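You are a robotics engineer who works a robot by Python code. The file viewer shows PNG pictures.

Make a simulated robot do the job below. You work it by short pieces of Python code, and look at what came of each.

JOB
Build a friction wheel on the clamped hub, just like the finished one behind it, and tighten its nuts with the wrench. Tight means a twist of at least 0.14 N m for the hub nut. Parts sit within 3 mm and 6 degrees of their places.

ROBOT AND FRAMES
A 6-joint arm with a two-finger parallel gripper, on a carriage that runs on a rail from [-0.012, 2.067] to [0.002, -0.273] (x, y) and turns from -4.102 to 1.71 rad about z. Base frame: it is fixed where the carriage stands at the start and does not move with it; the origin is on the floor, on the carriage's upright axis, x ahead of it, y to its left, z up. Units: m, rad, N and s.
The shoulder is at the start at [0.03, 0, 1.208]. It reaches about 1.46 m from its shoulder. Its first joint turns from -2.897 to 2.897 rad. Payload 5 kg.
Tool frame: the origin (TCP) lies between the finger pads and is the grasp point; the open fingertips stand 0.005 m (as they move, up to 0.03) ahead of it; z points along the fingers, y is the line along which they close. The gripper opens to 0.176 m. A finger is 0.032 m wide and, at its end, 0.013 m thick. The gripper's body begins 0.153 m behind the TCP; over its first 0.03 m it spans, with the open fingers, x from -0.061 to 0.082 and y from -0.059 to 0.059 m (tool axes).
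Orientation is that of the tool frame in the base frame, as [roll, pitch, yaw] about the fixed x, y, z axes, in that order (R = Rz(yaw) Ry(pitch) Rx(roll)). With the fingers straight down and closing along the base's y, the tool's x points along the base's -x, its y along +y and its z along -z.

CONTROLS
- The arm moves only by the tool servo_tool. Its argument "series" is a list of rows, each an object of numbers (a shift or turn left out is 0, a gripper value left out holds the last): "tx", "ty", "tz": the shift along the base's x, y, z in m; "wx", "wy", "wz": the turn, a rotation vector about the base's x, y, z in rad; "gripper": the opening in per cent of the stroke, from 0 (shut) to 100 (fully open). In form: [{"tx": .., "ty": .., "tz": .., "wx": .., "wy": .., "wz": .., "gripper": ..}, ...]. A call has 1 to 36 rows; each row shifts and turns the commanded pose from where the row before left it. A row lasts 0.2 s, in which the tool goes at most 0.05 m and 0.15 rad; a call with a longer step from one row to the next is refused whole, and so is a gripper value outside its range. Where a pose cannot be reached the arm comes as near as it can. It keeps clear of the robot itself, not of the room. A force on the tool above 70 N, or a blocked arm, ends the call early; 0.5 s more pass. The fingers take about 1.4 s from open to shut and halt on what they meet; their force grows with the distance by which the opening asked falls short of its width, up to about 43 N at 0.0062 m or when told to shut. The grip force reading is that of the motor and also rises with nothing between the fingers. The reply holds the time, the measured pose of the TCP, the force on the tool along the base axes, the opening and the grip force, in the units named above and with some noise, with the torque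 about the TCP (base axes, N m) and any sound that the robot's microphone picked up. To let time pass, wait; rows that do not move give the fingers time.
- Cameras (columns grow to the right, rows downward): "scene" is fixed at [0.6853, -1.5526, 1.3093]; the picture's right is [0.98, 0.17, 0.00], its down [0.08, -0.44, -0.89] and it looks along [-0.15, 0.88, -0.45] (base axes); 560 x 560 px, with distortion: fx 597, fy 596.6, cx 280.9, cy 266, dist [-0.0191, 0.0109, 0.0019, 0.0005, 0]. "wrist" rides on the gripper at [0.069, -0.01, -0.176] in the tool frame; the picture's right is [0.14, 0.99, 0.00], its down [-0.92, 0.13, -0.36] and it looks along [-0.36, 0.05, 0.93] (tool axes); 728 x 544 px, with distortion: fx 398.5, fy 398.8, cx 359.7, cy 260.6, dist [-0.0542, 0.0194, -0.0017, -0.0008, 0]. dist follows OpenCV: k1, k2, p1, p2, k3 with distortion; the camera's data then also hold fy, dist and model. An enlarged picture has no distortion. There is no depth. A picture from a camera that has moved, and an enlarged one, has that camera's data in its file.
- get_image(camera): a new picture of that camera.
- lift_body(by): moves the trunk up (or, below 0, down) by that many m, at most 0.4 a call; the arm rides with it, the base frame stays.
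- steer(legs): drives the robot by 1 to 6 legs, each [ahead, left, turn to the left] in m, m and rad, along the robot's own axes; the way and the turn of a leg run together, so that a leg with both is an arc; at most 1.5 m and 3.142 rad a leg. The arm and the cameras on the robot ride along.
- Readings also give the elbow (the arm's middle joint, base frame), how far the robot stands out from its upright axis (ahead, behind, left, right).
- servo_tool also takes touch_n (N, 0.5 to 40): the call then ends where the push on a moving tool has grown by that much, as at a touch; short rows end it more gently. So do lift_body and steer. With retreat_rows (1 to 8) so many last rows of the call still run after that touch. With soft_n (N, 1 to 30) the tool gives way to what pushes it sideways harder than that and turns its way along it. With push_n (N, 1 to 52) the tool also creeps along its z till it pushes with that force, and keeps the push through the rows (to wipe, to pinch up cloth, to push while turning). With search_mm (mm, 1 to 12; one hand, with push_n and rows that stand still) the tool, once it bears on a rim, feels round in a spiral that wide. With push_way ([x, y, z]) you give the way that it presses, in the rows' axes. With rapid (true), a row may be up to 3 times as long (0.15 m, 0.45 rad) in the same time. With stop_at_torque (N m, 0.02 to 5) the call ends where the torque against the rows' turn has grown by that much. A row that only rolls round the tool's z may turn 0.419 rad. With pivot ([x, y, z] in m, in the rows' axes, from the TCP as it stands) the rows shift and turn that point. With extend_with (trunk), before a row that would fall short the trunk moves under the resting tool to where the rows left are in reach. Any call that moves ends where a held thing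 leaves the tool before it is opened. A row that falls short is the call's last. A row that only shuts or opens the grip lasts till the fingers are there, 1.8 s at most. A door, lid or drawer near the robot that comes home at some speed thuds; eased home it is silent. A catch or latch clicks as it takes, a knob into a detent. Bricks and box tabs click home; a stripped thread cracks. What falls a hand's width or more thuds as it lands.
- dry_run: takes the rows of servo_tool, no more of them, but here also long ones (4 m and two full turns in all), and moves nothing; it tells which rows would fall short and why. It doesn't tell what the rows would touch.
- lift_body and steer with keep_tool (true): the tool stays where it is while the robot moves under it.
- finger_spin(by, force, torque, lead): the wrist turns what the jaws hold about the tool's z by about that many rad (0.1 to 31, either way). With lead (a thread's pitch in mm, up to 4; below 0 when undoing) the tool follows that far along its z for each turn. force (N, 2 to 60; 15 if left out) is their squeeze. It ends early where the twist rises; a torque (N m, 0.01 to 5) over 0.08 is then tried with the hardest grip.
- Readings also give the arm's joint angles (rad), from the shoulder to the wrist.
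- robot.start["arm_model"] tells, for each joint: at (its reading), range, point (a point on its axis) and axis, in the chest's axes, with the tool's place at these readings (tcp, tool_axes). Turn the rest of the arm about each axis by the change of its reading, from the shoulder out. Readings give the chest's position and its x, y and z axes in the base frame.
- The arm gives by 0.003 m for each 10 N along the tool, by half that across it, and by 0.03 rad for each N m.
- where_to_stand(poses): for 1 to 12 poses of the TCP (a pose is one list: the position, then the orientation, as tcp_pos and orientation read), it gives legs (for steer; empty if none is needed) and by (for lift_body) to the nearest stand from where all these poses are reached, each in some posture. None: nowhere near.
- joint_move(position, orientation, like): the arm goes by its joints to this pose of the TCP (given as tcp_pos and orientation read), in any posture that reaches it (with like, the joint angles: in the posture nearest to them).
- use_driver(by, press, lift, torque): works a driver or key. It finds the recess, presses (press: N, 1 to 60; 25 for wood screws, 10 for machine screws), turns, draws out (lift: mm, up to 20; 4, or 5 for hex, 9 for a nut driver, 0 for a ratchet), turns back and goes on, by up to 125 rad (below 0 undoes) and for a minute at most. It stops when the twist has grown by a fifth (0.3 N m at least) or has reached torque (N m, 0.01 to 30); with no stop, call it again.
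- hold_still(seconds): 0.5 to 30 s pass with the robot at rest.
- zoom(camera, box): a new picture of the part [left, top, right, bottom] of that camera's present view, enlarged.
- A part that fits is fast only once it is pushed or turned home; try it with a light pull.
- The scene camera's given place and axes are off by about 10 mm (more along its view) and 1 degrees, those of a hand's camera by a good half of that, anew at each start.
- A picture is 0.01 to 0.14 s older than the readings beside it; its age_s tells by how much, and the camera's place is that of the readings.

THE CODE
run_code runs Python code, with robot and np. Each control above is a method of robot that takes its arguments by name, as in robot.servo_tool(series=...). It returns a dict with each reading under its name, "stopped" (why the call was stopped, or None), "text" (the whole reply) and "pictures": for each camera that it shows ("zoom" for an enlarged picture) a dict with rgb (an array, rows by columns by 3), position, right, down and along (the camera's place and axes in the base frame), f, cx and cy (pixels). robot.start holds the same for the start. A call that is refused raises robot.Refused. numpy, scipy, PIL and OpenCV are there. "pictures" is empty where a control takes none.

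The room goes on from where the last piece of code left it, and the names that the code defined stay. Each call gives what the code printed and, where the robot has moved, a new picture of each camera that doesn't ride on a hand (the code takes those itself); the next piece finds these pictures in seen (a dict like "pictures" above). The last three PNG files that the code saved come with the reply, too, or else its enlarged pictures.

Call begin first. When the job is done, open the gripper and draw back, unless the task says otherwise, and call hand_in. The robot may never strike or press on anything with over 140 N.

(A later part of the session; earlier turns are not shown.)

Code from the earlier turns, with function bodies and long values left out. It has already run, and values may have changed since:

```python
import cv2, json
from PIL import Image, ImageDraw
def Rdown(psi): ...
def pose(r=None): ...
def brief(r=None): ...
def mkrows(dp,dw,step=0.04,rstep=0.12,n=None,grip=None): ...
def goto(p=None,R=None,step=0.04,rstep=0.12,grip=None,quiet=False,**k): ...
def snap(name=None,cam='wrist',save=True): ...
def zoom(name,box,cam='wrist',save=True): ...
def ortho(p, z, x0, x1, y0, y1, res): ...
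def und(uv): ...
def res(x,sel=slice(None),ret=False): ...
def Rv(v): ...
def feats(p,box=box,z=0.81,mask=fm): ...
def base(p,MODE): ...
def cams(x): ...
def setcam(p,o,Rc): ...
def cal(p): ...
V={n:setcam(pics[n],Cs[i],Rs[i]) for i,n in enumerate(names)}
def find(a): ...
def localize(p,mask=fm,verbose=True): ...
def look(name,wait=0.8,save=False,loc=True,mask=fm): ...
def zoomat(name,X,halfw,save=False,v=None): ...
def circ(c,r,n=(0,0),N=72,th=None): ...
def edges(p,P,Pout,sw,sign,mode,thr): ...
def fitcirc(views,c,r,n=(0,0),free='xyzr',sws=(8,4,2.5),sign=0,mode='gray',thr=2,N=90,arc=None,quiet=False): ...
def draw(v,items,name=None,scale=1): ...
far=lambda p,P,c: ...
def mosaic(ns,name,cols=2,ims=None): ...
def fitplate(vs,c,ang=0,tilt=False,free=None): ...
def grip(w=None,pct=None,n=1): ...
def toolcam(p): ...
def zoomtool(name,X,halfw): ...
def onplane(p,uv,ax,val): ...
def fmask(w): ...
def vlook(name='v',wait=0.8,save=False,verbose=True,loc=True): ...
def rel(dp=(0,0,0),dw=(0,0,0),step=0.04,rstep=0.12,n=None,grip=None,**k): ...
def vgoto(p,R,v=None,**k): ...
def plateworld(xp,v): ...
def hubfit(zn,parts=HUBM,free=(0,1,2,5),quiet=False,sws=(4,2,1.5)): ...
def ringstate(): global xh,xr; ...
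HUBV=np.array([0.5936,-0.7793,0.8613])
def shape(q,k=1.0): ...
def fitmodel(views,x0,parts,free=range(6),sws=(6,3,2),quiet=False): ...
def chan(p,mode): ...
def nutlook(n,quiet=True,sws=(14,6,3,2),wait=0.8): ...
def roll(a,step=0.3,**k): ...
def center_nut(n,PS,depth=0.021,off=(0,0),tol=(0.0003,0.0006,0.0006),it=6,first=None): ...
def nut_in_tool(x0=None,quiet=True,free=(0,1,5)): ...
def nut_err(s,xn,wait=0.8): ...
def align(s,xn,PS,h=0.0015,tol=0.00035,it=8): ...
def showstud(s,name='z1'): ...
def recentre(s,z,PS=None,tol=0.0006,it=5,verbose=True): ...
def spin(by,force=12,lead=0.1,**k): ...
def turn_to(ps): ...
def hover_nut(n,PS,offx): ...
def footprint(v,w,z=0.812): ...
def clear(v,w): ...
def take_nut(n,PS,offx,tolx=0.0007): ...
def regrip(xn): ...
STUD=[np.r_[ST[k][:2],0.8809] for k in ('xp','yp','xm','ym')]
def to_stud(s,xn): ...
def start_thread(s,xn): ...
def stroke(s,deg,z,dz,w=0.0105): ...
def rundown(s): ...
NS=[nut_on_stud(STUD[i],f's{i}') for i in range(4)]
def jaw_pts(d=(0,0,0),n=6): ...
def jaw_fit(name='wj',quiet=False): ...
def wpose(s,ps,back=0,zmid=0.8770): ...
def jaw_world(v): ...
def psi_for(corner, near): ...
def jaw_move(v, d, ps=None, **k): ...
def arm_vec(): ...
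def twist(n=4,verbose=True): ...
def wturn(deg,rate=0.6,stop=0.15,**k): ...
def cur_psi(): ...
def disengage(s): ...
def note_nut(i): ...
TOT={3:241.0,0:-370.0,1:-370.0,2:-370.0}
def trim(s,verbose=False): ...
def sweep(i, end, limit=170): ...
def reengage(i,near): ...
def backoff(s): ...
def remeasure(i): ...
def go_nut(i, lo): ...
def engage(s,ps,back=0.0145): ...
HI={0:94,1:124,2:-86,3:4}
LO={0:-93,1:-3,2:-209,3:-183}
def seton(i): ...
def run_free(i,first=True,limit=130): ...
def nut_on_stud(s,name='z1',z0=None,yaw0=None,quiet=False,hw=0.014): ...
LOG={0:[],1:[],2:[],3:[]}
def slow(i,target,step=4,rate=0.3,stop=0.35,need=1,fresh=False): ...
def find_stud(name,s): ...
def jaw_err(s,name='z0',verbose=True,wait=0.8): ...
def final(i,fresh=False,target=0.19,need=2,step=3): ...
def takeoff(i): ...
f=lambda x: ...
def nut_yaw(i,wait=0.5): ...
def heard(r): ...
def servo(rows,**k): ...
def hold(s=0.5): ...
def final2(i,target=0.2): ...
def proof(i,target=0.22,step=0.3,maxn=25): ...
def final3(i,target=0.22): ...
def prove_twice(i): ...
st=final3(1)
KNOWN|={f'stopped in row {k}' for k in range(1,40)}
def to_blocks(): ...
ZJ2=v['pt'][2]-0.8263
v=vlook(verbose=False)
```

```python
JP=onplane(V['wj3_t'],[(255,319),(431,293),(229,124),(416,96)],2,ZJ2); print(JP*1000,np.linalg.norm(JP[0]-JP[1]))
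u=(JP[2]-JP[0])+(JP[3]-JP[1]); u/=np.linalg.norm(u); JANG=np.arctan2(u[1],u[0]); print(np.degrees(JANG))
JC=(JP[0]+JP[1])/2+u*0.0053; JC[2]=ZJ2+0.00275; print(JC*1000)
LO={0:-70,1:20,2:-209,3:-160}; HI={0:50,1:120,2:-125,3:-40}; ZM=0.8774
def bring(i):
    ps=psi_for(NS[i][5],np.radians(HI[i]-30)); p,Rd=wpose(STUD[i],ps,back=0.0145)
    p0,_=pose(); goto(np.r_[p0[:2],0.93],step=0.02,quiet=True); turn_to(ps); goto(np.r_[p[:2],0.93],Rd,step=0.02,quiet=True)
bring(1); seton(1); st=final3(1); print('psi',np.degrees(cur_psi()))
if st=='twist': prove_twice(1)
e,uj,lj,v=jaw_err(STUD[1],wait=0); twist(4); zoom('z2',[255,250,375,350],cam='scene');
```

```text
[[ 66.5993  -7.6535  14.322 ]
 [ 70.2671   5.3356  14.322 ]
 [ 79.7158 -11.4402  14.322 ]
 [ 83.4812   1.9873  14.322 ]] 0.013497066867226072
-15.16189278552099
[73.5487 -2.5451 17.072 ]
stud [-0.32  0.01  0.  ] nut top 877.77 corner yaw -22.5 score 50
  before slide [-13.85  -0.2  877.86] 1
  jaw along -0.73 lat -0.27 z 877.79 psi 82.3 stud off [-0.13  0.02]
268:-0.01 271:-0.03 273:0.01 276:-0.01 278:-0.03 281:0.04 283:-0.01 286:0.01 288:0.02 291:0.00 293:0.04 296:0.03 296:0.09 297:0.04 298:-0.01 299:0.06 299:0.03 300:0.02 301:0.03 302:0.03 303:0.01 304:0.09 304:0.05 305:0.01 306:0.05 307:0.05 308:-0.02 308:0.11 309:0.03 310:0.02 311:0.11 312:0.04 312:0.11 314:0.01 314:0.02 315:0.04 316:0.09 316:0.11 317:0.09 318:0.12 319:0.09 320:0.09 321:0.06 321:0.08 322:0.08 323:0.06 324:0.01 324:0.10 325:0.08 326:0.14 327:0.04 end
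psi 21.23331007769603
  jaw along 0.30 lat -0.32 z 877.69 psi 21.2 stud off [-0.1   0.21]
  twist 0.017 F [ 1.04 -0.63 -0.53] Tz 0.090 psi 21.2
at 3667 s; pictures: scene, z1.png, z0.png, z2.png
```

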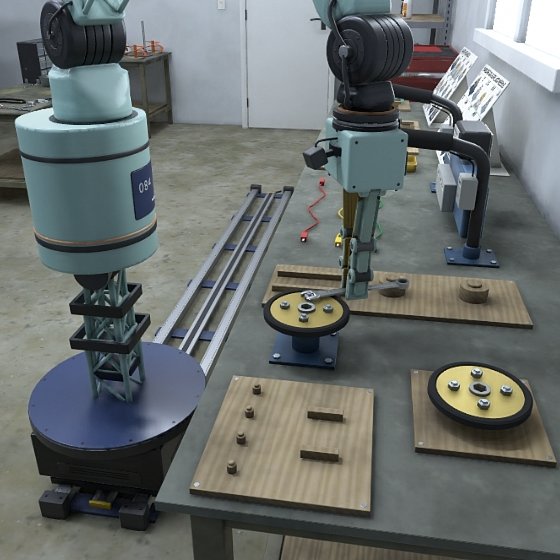

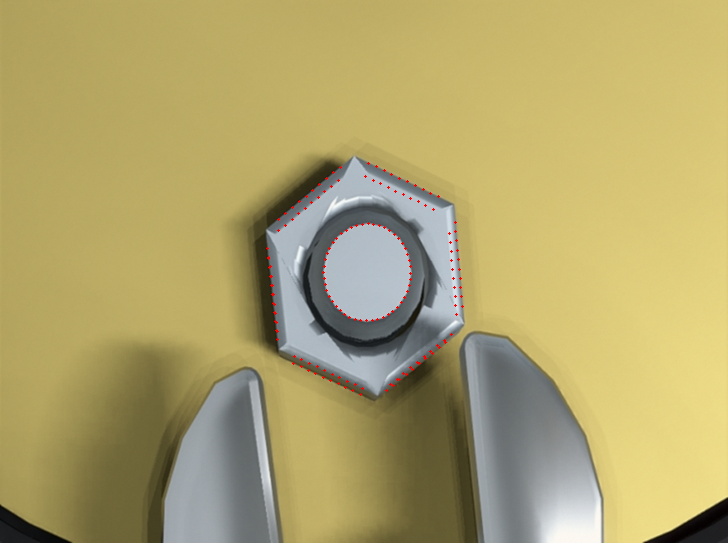

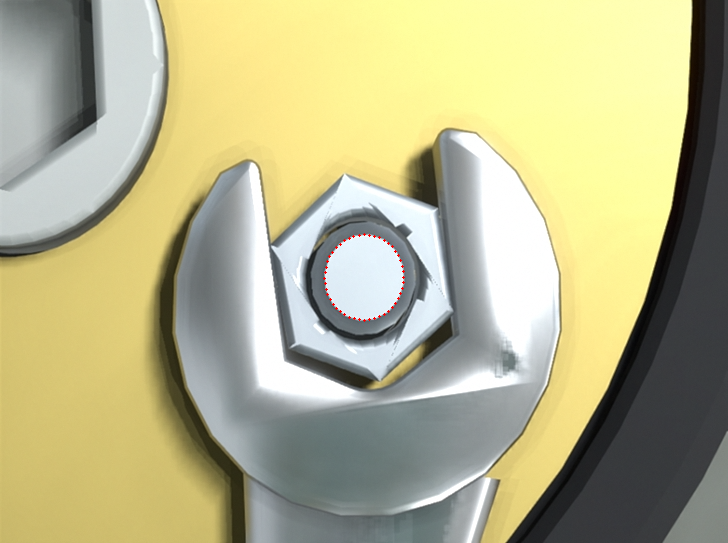

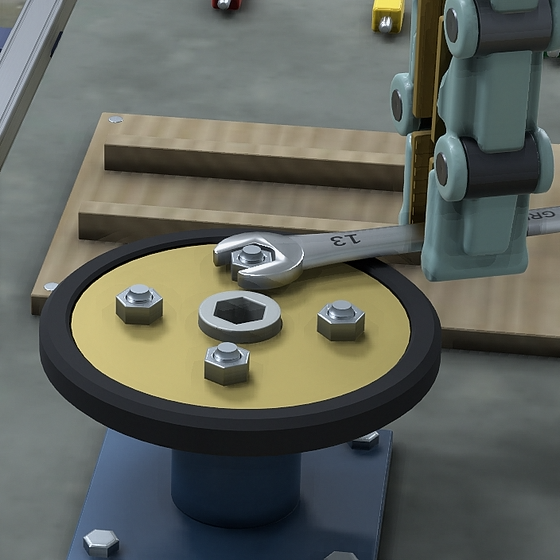

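```python
def final3(i,target=0.22,fine=295):
    s=STUD[i]; start=np.degrees(cur_psi()); base=TOT[i]-4; o=[]; st='end'
    wturn(2.5,rate=0.25,stop=0.4)
    for k in range(110):
        if np.degrees(cur_psi())<LO[i]+2: break
        wturn(0.8,rate=0.2,stop=0.4); t=twist(2,verbose=False)
        if t>0.15: t=twist(6,verbose=False)
        TOT[i]=base+start-np.degrees(cur_psi()); LOG[i].append((TOT[i],t)); o.append('%.0f:%.2f'%(TOT[i],t))
        if t>target: st='twist'; break
        if k%10==9: trim(s)
    print(' '.join(o),st); return st
takeoff(1); seton(1); st=final3(1); print('psi',np.degrees(cur_psi()))
if st=='twist': prove_twice(1)
e,uj,lj,v=jaw_err(STUD[1],wait=0); twist(4);
```

```text
stud [-0.23 -0.11  0.  ] nut top 877.57 corner yaw -19.2 score 48
  touch on lowering
stud [-0.42  0.13  0.  ] nut top 877.57 corner yaw -19.0 score 45
  nut moved by -0
stud [-0.14  0.17  0.  ] nut top 877.57 corner yaw -19.1 score 46
  before slide [-13.32  -0.14 877.57] 2
  jaw along -0.82 lat 0.11 z 877.16 psi 86.1 stud off [0.03 0.03]
326:0.04 328:0.03 328:0.04 329:0.11 330:0.11 331:0.09 332:0.07 332:-0.01 333:0.04 334:0.05 334:0.13 335:0.04 336:0.08 337:0.11 338:0.00 339:0.05 340:0.10 340:0.12 341:0.03 342:0.05 342:0.02 343:0.10 344:0.07 345:0.11 346:0.05 347:0.11 347:0.04 348:0.10 349:0.14 349:0.56 twist
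psi 59.85045326428696
  twist -0.018 F [-1.64  0.14 -0.46] Tz -0.130 psi 60.7
60.8:0.01 60.4:0.12 60.3:0.15 59.9:0.43
  twist 0.025 F [-0.87  0.53 -0.7 ] Tz -0.050 psi 60.9
60.9:0.00 60.4:-0.02 60.5:0.01 60.1:0.35
  jaw along -0.00 lat -0.04 z 877.03 psi 60.2 stud off [-0.23  0.19]
  twist 0.278 F [-2.58  2.25 -0.33] Tz 0.033 psi 60.1
at 3833 s; pictures: scene, z1.png, z0.png
```

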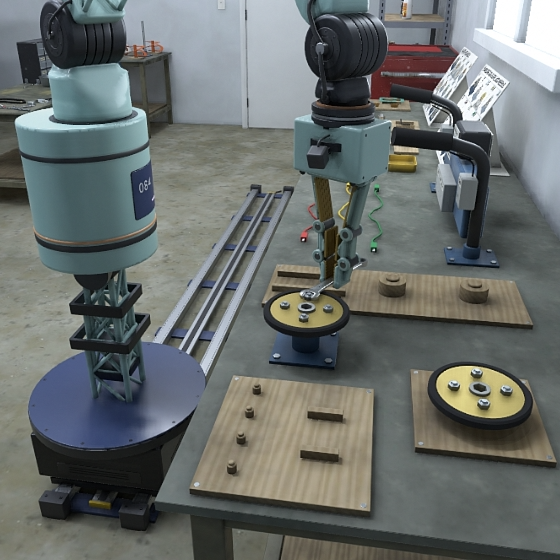

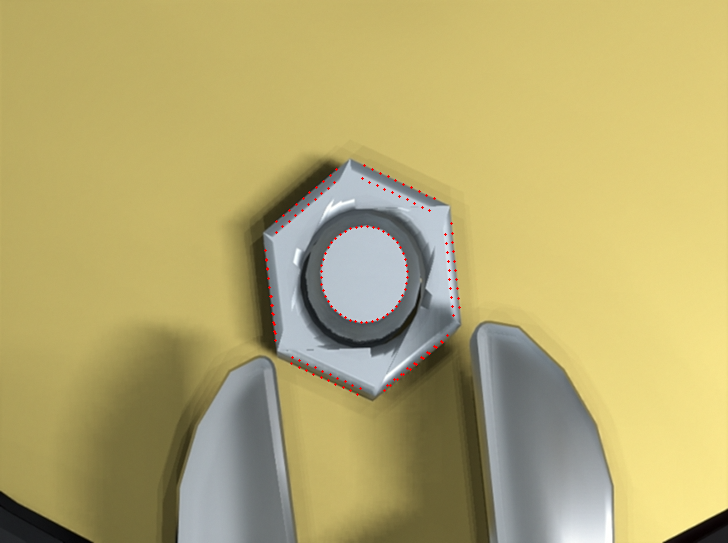

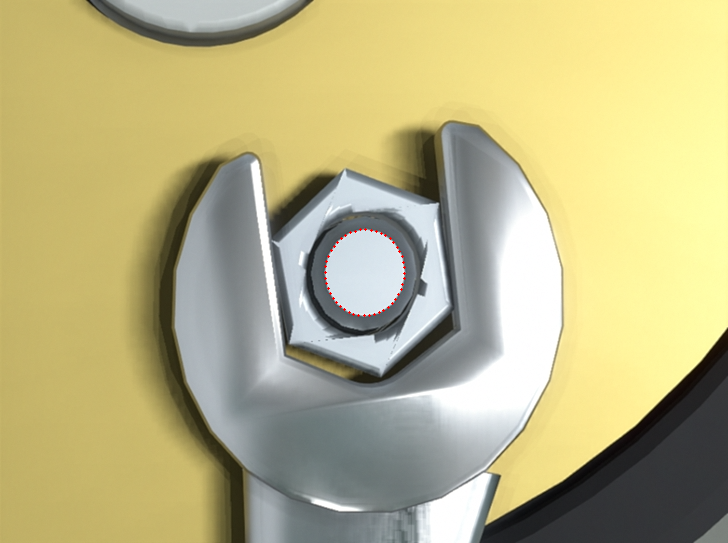

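```python
def check(i):
    bring(i); seton(i); y0=nut_yaw(i)
    for k in range(3):
        st=final3(i); print('psi',np.degrees(cur_psi()))
        if st=='twist': break
        takeoff(i); seton(i)
    if st=='twist': prove_twice(i)
    e,uj,lj,v=jaw_err(STUD[i],wait=0); twist(4); print('nut yaw before/after',np.round(y0,1),np.round(nut_yaw(i),1))
takeoff(1); check(2)
```

```text
stud [0.12 0.05 0.  ] nut top 877.55 corner yaw 4.4 score 30
  before slide [-13.84  -0.11 877.43] 2
  touch [-0.7, 0.5, -0.5]
  jaw along -13.47 lat -0.20 z 877.26 psi -131.0 stud off [-0.03 -0.62]
stud [0.02 0.21 0.  ] nut top 877.55 corner yaw 3.0 score 33
  nut moved by 1
stud [-0.1  -0.04  0.  ] nut top 877.55 corner yaw 4.1 score 30
  before slide [-13.12  -0.1  877.25] 2
  jaw along -0.90 lat -0.13 z 878.17 psi -131.2 stud off [-0.08 -0.22]
333:-0.00 334:0.02 335:0.13 336:0.01 337:0.06 338:0.05 338:0.20 339:0.14 340:0.09 340:0.05 341:0.18 342:0.15 343:0.14 344:0.09 344:0.14 345:0.10 346:0.19 347:0.20 348:0.19 348:0.22 twist
psi -149.86200828735107
  twist -0.002 F [-0.53  0.34 -0.53] Tz 0.040 psi -148.4
-148.4:0.01 -148.9:-0.02 -148.9:-0.02 -149.3:0.01 -149.7:0.02 -149.8:0.11 -150.4:0.16 -151.1:0.33
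  twist 0.050 F [-0.38 -0.48 -0.52] Tz 0.035 psi -149.5
-149.5:-0.01 -149.5:0.02 -150.0:0.01 -150.7:-0.01 -150.5:0.00 -150.9:-0.01 -150.9:-0.00 -151.7:0.29
  jaw along -0.25 lat -0.12 z 877.22 psi -151.6 stud off [ 0.11 -0.28]
  twist 0.172 F [-0.   -2.52 -1.02] Tz 0.012 psi -151.7
nut yaw before/after [64.4 64. ] [47.6 43.5]
at 4015 s; pictures: scene, z0.png, z1.png
```

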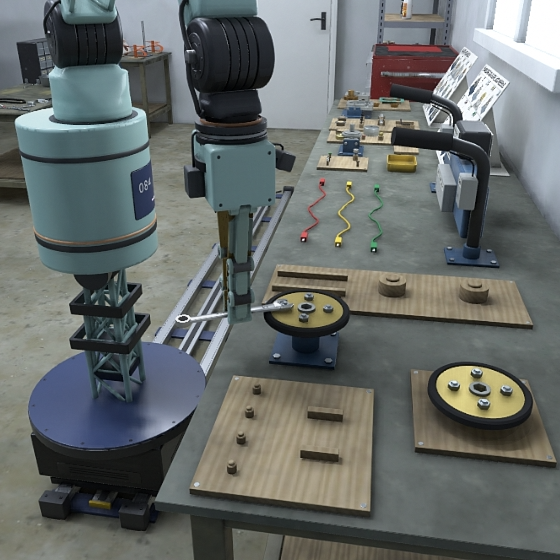

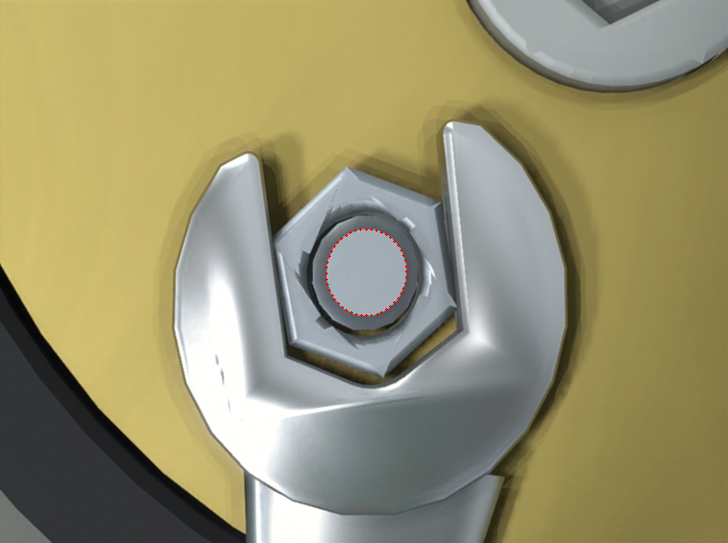

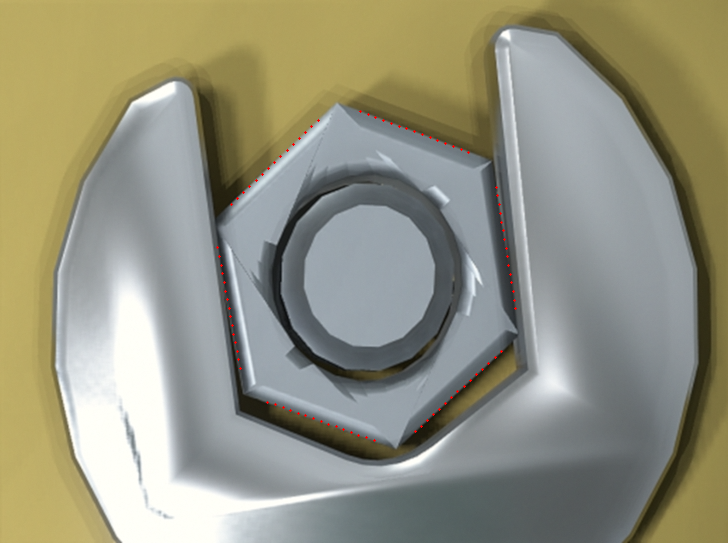

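```python
def trace(i,n=20,step=0.3,cap=0.6):
    o=[];T=[]
    for k in range(n):
        r=wturn(step,rate=0.1,stop=None); t0=r['ft_torque'][2]+np.cross(-arm_vec(),r['ft_force'])[2]; t=twist(3,verbose=False); T.append(t)
        o.append('%.1f:%.2f/%.2f'%(np.degrees(cur_psi()),t0,t))
        if t>cap: break
    print(' '.join(o)); return np.array(T)
y0=nut_yaw(2); T=trace(2); print(np.round(y0,1),np.round(nut_yaw(2),1),np.median(T))
```

```text
-151.8:0.25/0.23 -152.4:0.08/0.39 -152.4:0.12/0.14 -152.6:0.35/0.20 -152.6:0.22/0.22 -153.2:0.40/0.26 -153.7:0.60/0.37 -153.7:0.32/0.32 -154.0:0.48/0.50 -154.7:0.58/0.33 -154.8:0.25/0.24 -155.2:0.20/0.13 -155.7:0.63/0.36 -155.9:0.11/0.04 -156.1:0.18/0.22 -156.3:0.18/0.12 -156.7:0.63/0.50 -156.9:0.55/0.53 -157.5:0.48/0.36 -157.5:0.16/0.19
[47.6 43.5] [41.8 37.6] 0.2540123308593782
at 4061 s; pictures: scene, z1.png
```

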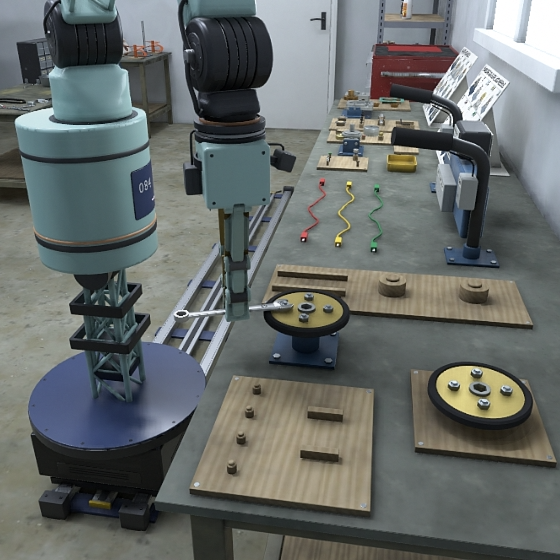

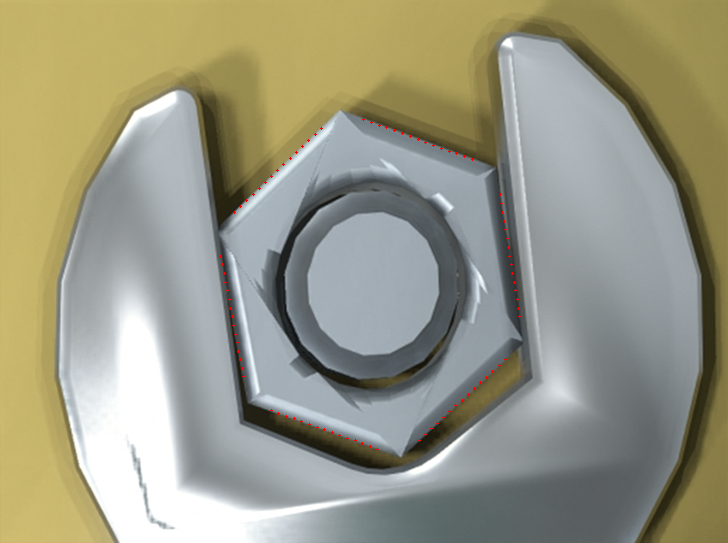

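```python
def verify(i,target=0.28,need=2,maxn=90):
    bring(i); seton(i); y0=nut_yaw(i); wturn(2.5,rate=0.25,stop=0.4); o=[]; hits=0
    for k in range(maxn):
        if np.degrees(cur_psi())<LO[i]+2: break
        r=wturn(0.3,rate=0.1,stop=None); t0=r['ft_torque'][2]+np.cross(-arm_vec(),r['ft_force'])[2]; t=twist(3,verbose=False)
        o.append('%.1f:%.2f/%.2f'%(np.degrees(cur_psi()),t0,t))
        if t>target: hits+=1
        if hits>=need or t>0.4: break
    print(' '.join(o)); twist(4); e,uj,lj,v=jaw_err(STUD[i],wait=0); print('nut,jaw yaw before/after',np.round(y0,1),np.round(nut_yaw(i),1))
takeoff(2); verify(0)
```

```text
stud [0.18 0.07 0.  ] nut top 877.59 corner yaw 12.0 score 55
  before slide [-14.58   0.21 877.25] 1
  touch [0.4, 0.5, -0.5]
  jaw along -0.18 lat 0.16 z 877.55 psi -3.5 stud off [ 0.07 -0.05]
-6.5:0.01/-0.00 -6.5:-0.03/0.01 -6.8:0.15/0.11 -7.4:0.11/0.10 -7.3:0.29/0.25 -7.7:0.17/0.14 -8.1:0.17/0.19 -8.3:0.30/0.11 -8.7:0.17/0.20 -9.0:0.29/0.10 -9.0:0.17/0.17 -9.7:0.03/0.26 -9.7:0.30/0.21 -10.4:0.42/0.24 -10.6:0.26/0.11 -10.9:0.20/0.11 -11.0:0.18/0.15 -11.4:0.38/0.20 -11.8:0.33/0.24 -12.2:0.32/0.11 -12.4:0.16/0.07 -12.5:0.27/0.14 -12.8:0.33/0.13 -13.0:0.18/0.21 -13.8:0.25/0.16 -13.7:0.05/0.09 -14.0:0.17/0.25 -14.8:0.48/0.21 -14.6:0.08/0.02 -14.9:0.10/0.25 -15.2:0.28/0.07 -15.5:0.23/0.09 -15.9:0.15/0.14 -16.5:0.35/0.24 -16.5:0.07/0.19 -16.7:0.27/0.12 -16.9:0.10/0.26 -17.2:0.13/0.22 -18.0:0.30/0.25 -18.0:0.19/0.23 -18.4:0.24/0.16 -18.3:0.36/0.26 -19.1:0.36/0.23 -19.1:0.13/0.14 -19.8:0.48/0.20 -19.8:0.13/0.12 -19.9:0.23/0.21 -20.4:0.24/0.24 -20.7:0.45/0.33 -21.2:0.52/0.31
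  twist 0.211 F [ 0.16 -1.31 -0.84] Tz 0.297 psi -21.2
  jaw along -0.51 lat -0.49 z 877.68 psi -21.2 stud off [0.12 0.03]
nut,jaw yaw before/after [-167.9 -168.3] [178.3 173.9]
at 4213 s; pictures: scene, z0.png, z1.png
```

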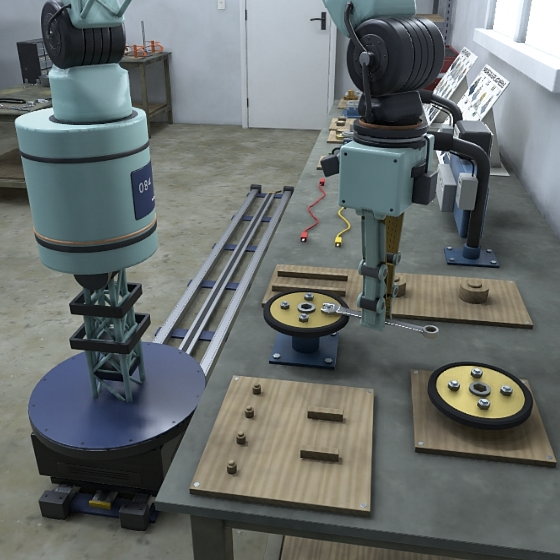

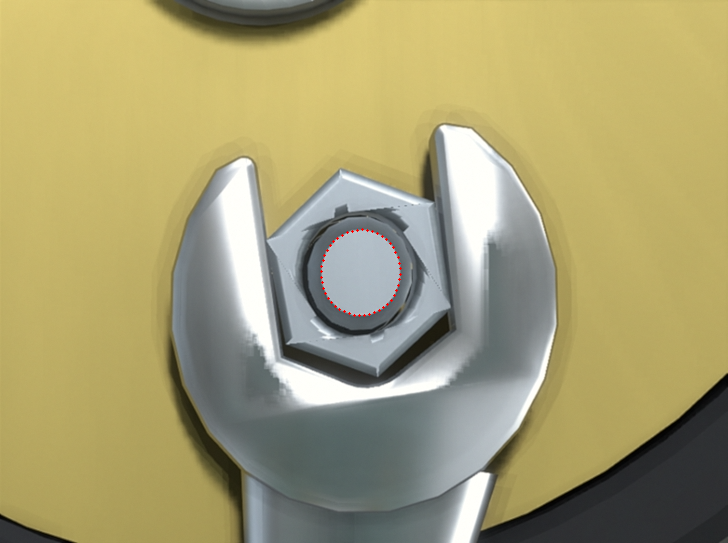

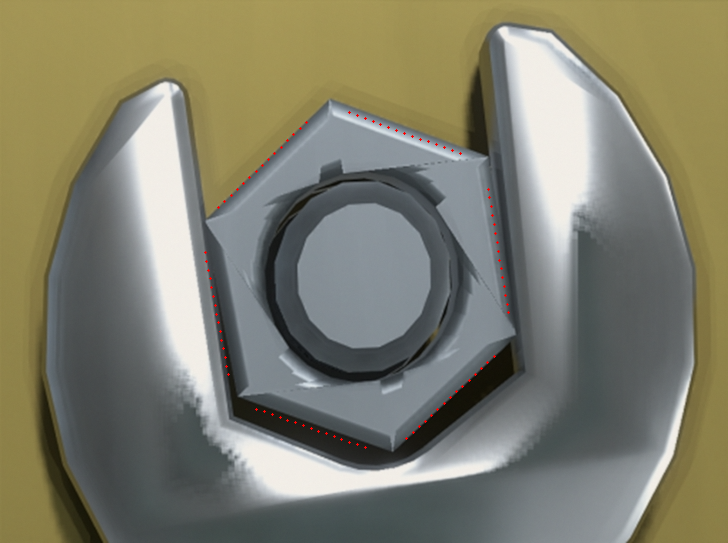

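```python
takeoff(0); verify(3)
```

```text
stud [ 0.18 -0.23  0.  ] nut top 877.59 corner yaw -28.4 score 40
  touch on lowering
stud [ 0.09 -0.25  0.  ] nut top 877.59 corner yaw -28.5 score 40
  nut moved by 0
stud [ 0.06 -0.1   0.  ] nut top 877.59 corner yaw -28.6 score 34
  before slide [-13.57   0.2  877.56] 4
  touch [-0.8, 0.4, 0.0]
  jaw along -11.61 lat 0.25 z 877.40 psi -43.5 stud off [ 0.   -0.35]
stud [-0.02 -0.27  0.  ] nut top 877.59 corner yaw -28.5 score 34
  nut moved by -0
stud [ 0.17 -0.19  0.  ] nut top 877.59 corner yaw -28.8 score 39
  before slide [-15.12  -0.21 877.44] 0
  touch [-0.4, -0.5, 0.7]
  jaw along -13.86 lat -0.27 z 877.21 psi -44.1 stud off [-0.05 -0.27]
stud [ 0.1  -0.38  0.  ] nut top 877.59 corner yaw -28.1 score 39
  nut moved by -1
stud [ 0.03 -0.22  0.  ] nut top 877.59 corner yaw -28.4 score 35
  before slide [-13.85   0.08 877.66] 1
  touch [0.4, -1.5, 0.3]
  jaw along -0.31 lat -0.05 z 877.80 psi -43.6 stud off [-0.   -0.14]
-46.0:-0.03/0.02 -46.4:-0.00/0.02 -46.8:0.04/0.03 -47.0:0.19/0.02 -47.6:0.16/0.11 -47.5:-0.02/0.03 -48.0:-0.01/0.05 -48.1:0.19/0.07 -48.7:0.23/0.14 -49.3:0.36/0.11 -49.3:0.01/0.07 -49.6:0.25/0.11 -49.8:0.23/0.07 -49.9:0.32/0.13 -50.3:0.26/0.47
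  twist 0.487 F [-0.14 -0.35 -0.27] Tz 0.512 psi -50.3
  jaw along -0.53 lat -0.59 z 877.73 psi -50.3 stud off [ 0.07 -0.27]
nut,jaw yaw before/after [152.3 151.6] [149.3 144.8]
at 4320 s; pictures: scene, z0.png, z1.png
```

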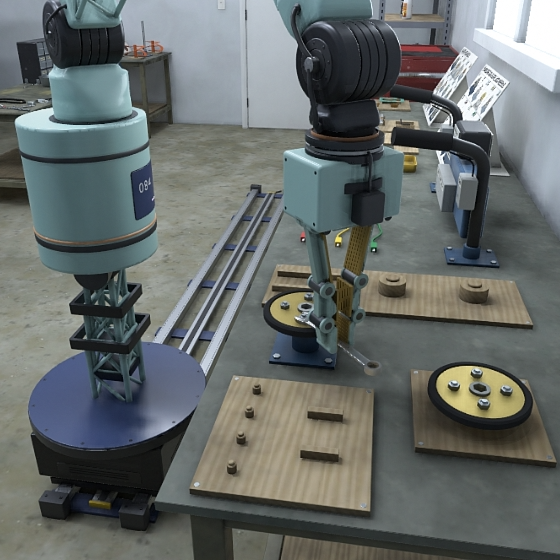

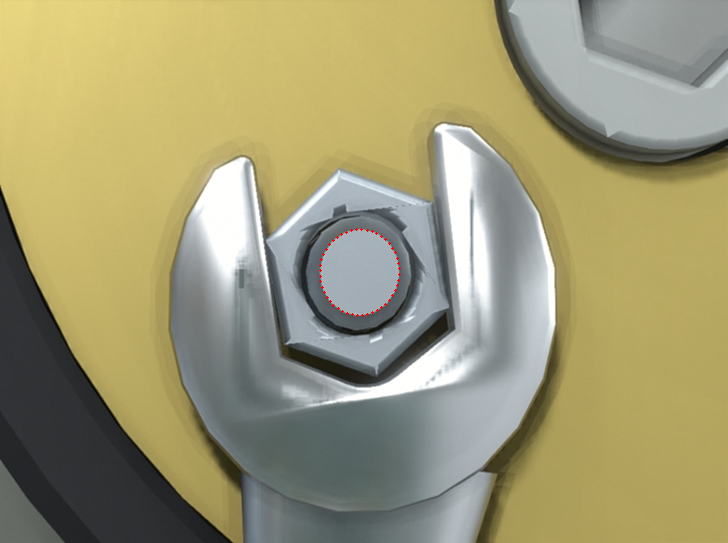

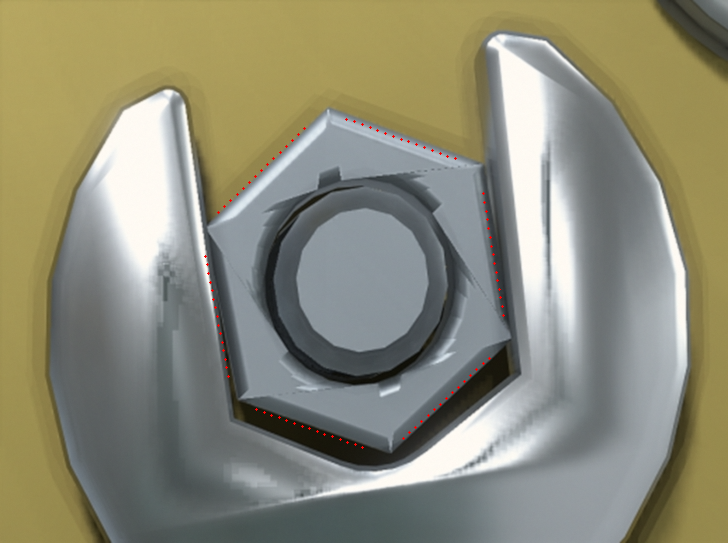

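```python
takeoff(3)
p0,_=pose(); goto(np.r_[p0[:2],0.93],step=0.015,quiet=True)
HV={i:[] for i in range(4)}
for tag,ps,off in (('A',-90,(0.10,0.0)),('B',-90,(-0.10,0.0)),('C',0,(0.0,0.10)),('D',0,(0.0,-0.10))):
    turn_to(np.radians(ps)); goto([HUBV[0]+off[0],HUBV[1]+off[1],0.925],Rdown(np.radians(ps)),step=0.025,quiet=True); v=vlook('o'+tag,verbose=False)
    for i in range(4): zoomat(f'o{tag}{i}',STUD[i],0.012); HV[i].append(f'o{tag}{i}')
    zoomat('oW'+tag,HUBV+[0,0,0.01],0.065)
mosaic(['oWA','oWB','oWC','oWD'],'m1')
ims=[cv2.resize(V[n]['rgb'][:,92:636],(360,360),interpolation=cv2.INTER_AREA) for i in range(4) for n in HV[i]]
mosaic(None,'m2',cols=4,ims=ims)
```

```text
at 4343 s; pictures: scene, z0.png, m1.png, m2.png
```

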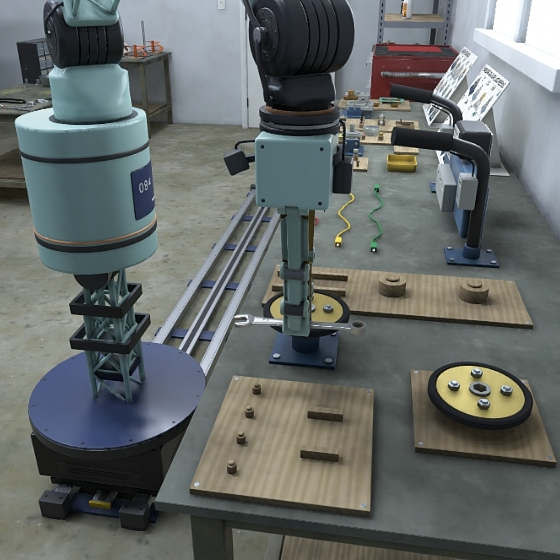

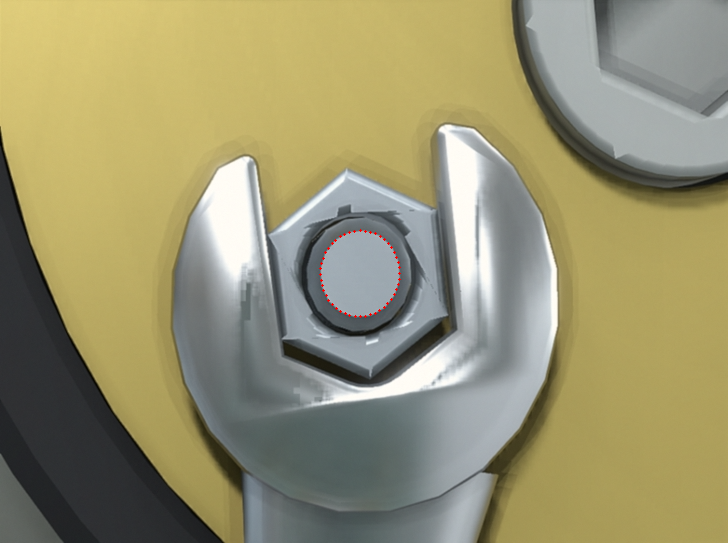

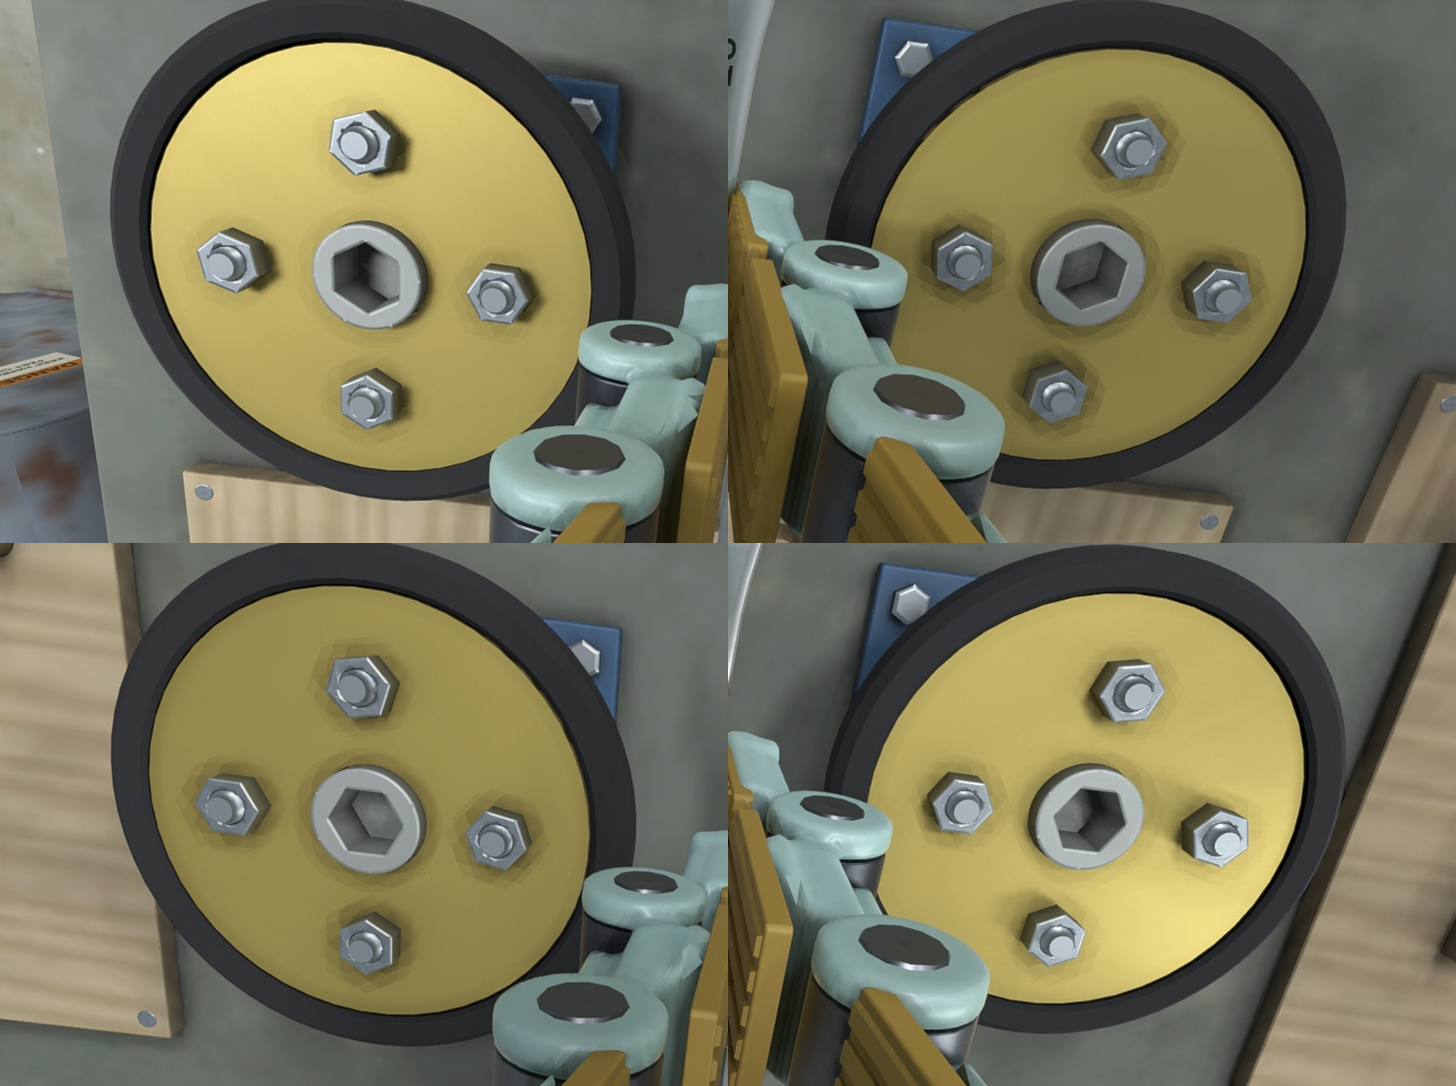

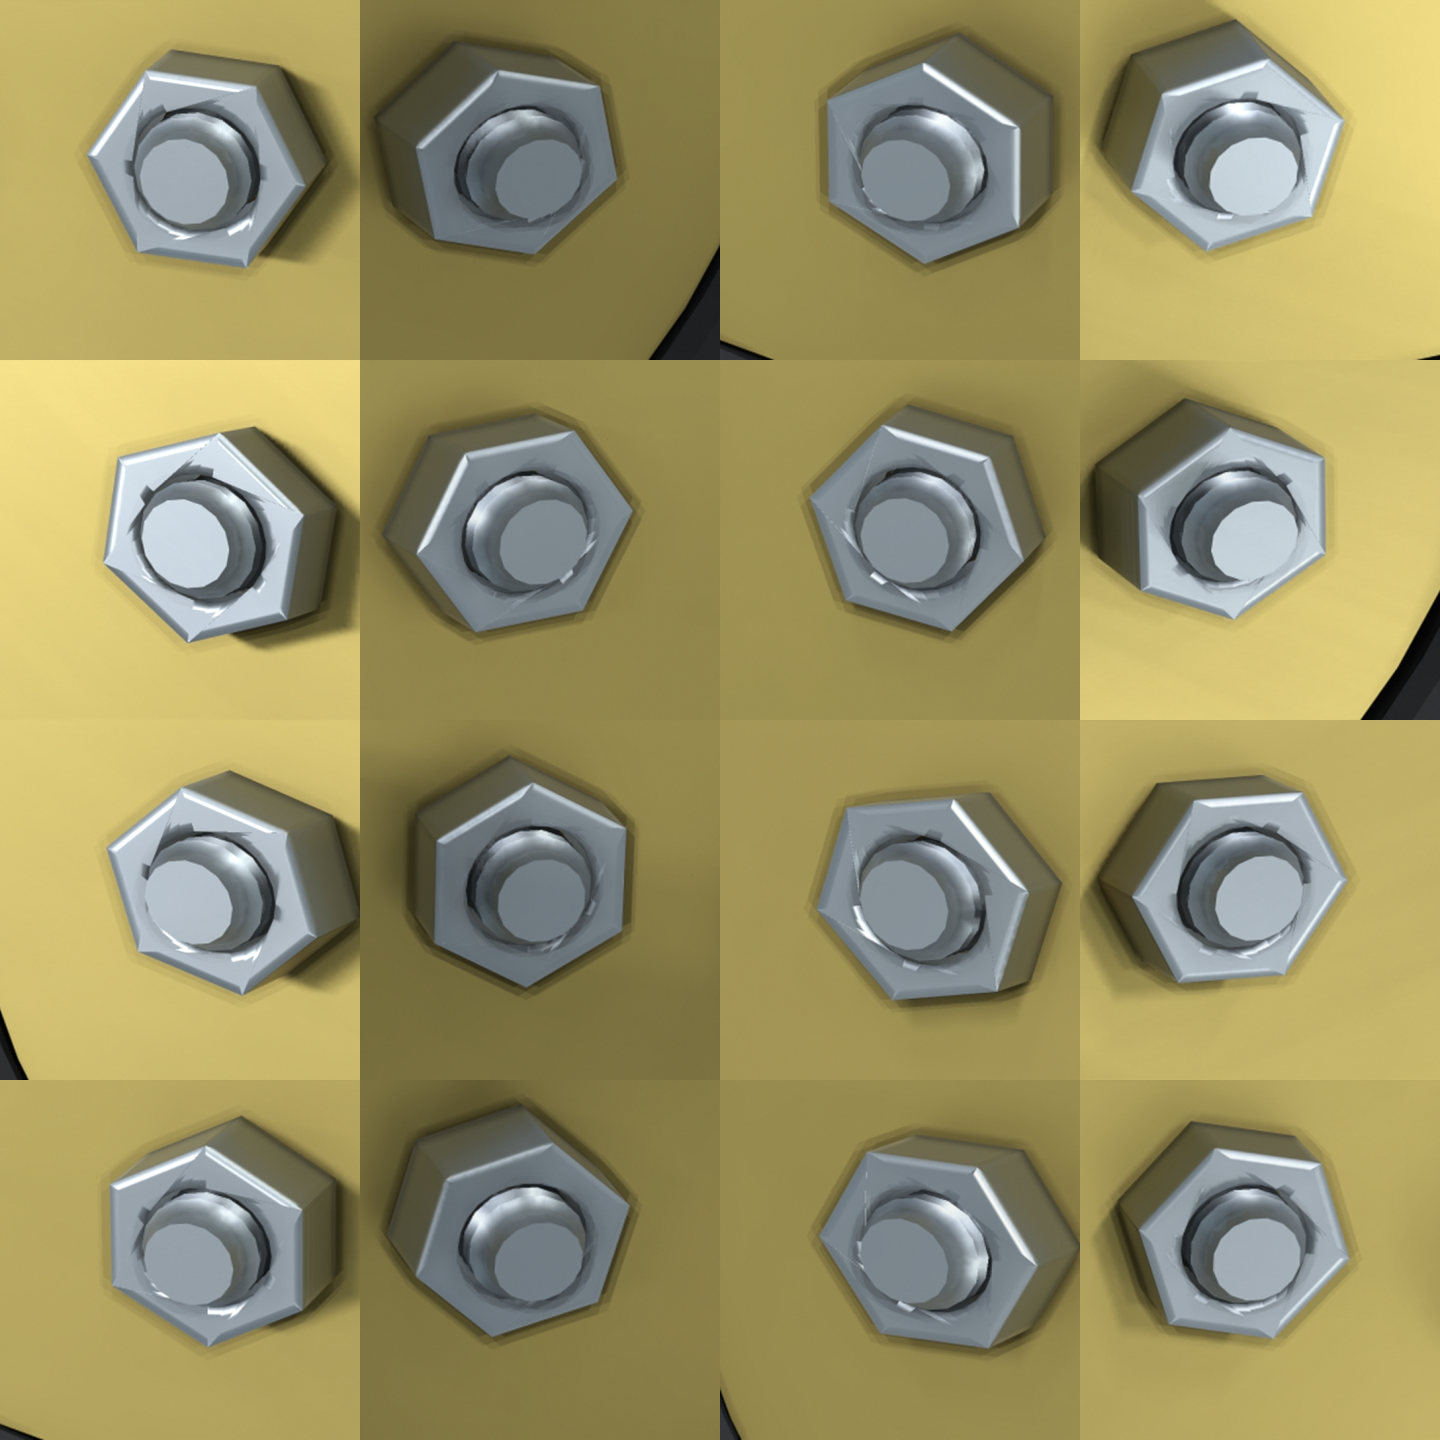

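```python
print(pose())
```

```text
(array([ 0.5937, -0.8801,  0.9239]), array([[-1.    ,  0.0036,  0.001 ],
       [ 0.0036,  1.    ,  0.0006],
       [-0.001 ,  0.0006, -1.    ]]))
at 4343 s; pictures: none, as the robot has not moved
```

```python
verify(1)
brief()
```

```text
stud [-0.1   0.05  0.  ] nut top 877.50 corner yaw 20.4 score 38
  before slide [-14.76   0.22 877.72] 0
  touch [1.4, 1.0, -1.2]
  jaw along -0.36 lat -0.05 z 877.36 psi 65.1 stud off [-0.15  0.21]
62.1:-0.08/-0.01 62.1:-0.03/-0.01 61.7:0.10/0.10 61.4:0.31/0.07 60.8:0.33/0.10 60.8:0.02/0.02 60.3:0.25/0.23 60.0:0.25/0.15 60.0:0.50/0.36 60.0:0.37/0.33
  twist 0.331 F [ 0.07  3.62 -1.82] Tz 0.210 psi 60.0
  jaw along -0.39 lat -0.18 z 877.33 psi 59.9 stud off [-0.14  0.1 ]
nut,jaw yaw before/after [-99.4 -99.8] [-100.8 -104.9]
t 4389.5 p [ 0.6275 -0.6819  0.8948] psi 60.0 zax [-0.001   0.0075 -1.    ] F [-0.3, 3.3, -2.2] T [0.16, 0.01, 0.16] op 0.0138 gf 42.9 stop: None
at 4389 s; pictures: scene, z0.png, z1.png
```

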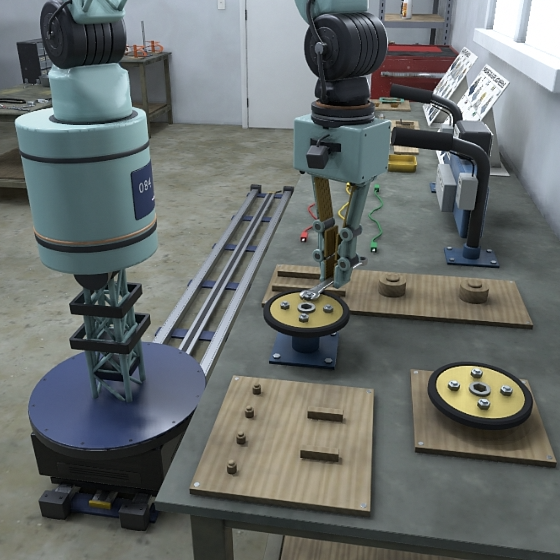

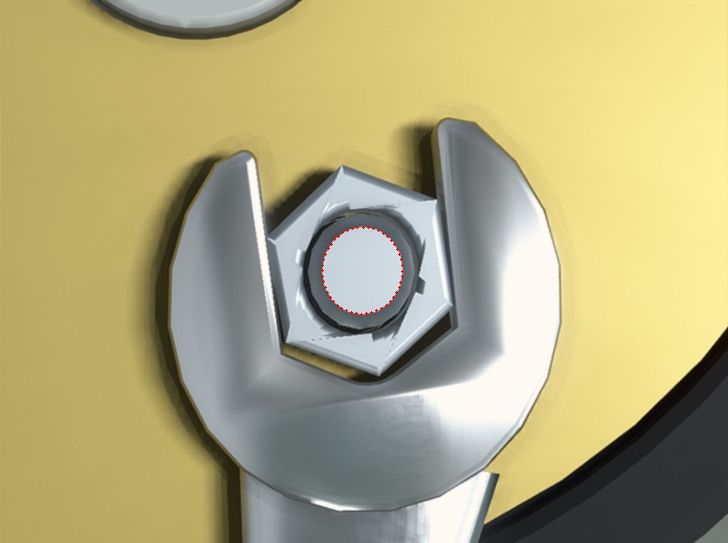

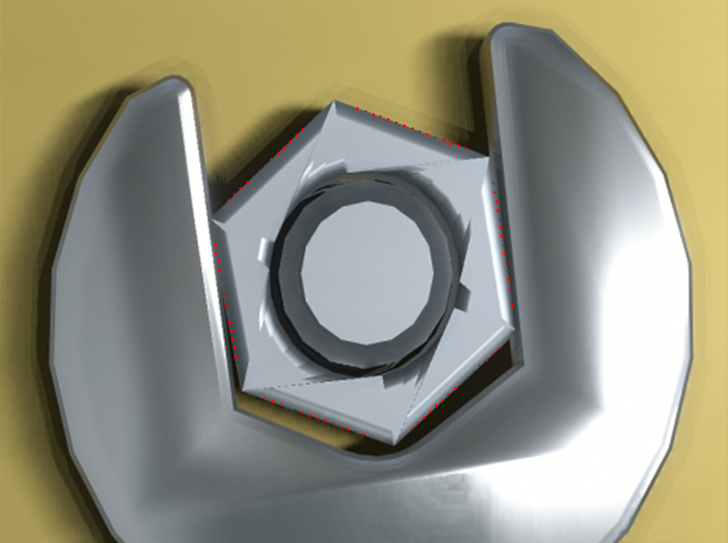

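```python
takeoff(1); brief()
p0,_=pose(); goto(np.r_[p0[:2],0.935],step=0.015,quiet=True); turn_to(np.radians(90))
goto([0.641,-0.9856,0.935],Rdown(np.pi/2),step=0.02,quiet=True)
goto([0.641,-0.9856,0.862],Rdown(np.pi/2),step=0.01,quiet=True); v=vlook(); brief()
from PIL import Image
r=robot.get_image(camera='wrist'); Image.fromarray(r['pictures']['wrist']['rgb']).save('w.png')
r=robot.zoom(camera='scene',box=[220,340,400,520]); Image.fromarray(r['pictures']['zoom']['rgb']).save('s.png')
```

```text
t 4396.8 p [ 0.6245 -0.671   0.9065] psi 64.1 zax [-0.0023  0.0011 -1.    ] F [0.2, 0.1, 0.3] T [-0.03, 0.0, 0.01] op 0.0138 gf 42.6 stop: None
loc n 32 med 0.39 d [ 0.34 -0.16 -0.95  0.77 -0.43  0.74]
  vis p [ 0.6412 -0.9853  0.8604] psi 89.96 zax [0.0022 0.0023] | read [ 0.6416 -0.9851  0.8618]
t 4405.4 p [ 0.6416 -0.9851  0.8618] psi 89.9 zax [ 0.0016  0.001  -1.    ] F [0.2, 0.2, -1.0] T [-0.03, 0.01, 0.0] op 0.0138 gf 42.5 stop: None
at 4405 s; pictures: scene, z0.png, w.png, s.png
```

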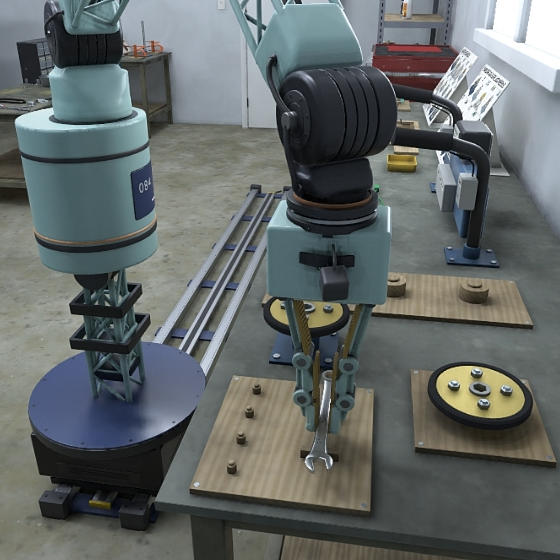

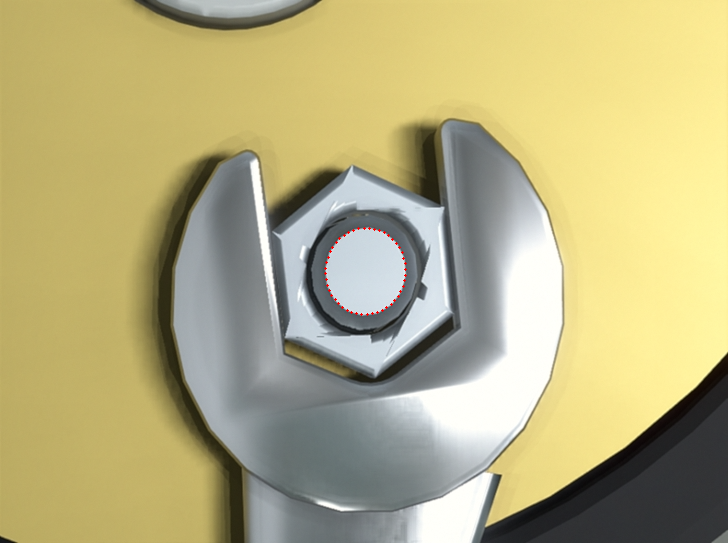

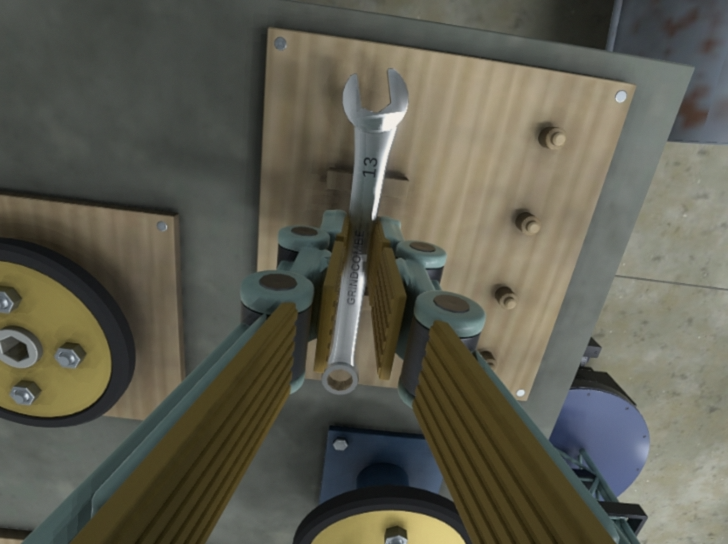

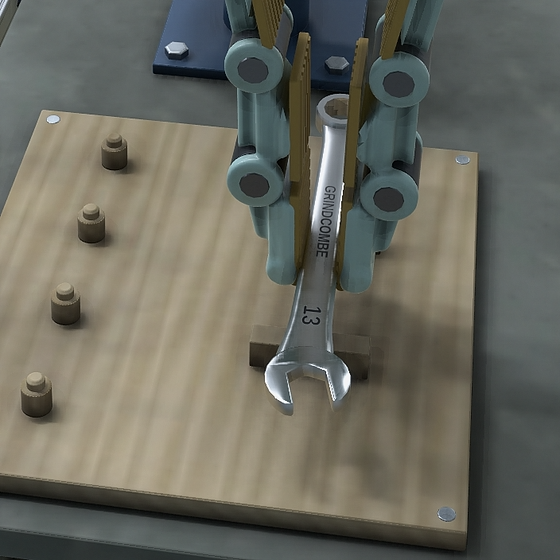

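```python
vgoto([0.641,-0.9856,0.849],Rdown(np.pi/2),step=0.002,touch_n=3); brief()
r=rel([0,0,-0.010],step=0.0005,touch_n=2.5); brief(); v=vlook()
r=hold(0.5); print(r['mean force'], r['ft_torque'])
r=robot.get_image(camera='wrist'); Image.fromarray(r['pictures']['wrist']['rgb']).save('w.png')
r=robot.zoom(camera='scene',box=[250,360,400,510]); Image.fromarray(r['pictures']['zoom']['rgb']).save('s.png')
```

```text
t 4407.0 p [ 0.6403 -0.9845  0.8494] psi 89.9 zax [-0.0066  0.001  -1.    ] F [0.2, -0.7, -0.7] T [-0.02, 0.02, -0.02] op 0.0138 gf 42.9 stop: None
t 4410.6 p [ 0.6419 -0.9852  0.8433] psi 89.9 zax [-0.0066 -0.001  -1.    ] F [0.4, -0.8, -1.0] T [-0.01, -0.01, 0.0] op 0.0138 gf 42.7 stop: stopped in row 16: the force on the tool changed by as much as was asked; the commanded pose now lies on the row's line, as far along as the tool got
loc n 27 med 0.42 d [-0.2  -0.2  -0.32  0.73 -0.27  2.54]
  vis p [ 0.6416 -0.9859  0.8423] psi 90.02 zax [-0.0067 -0.0001] | read [ 0.6419 -0.9851  0.8433]
[-0.37, -0.05, -0.13] [-0.07, 0.02, 0.0]
at 4412 s; pictures: scene, w.png, s.png
```

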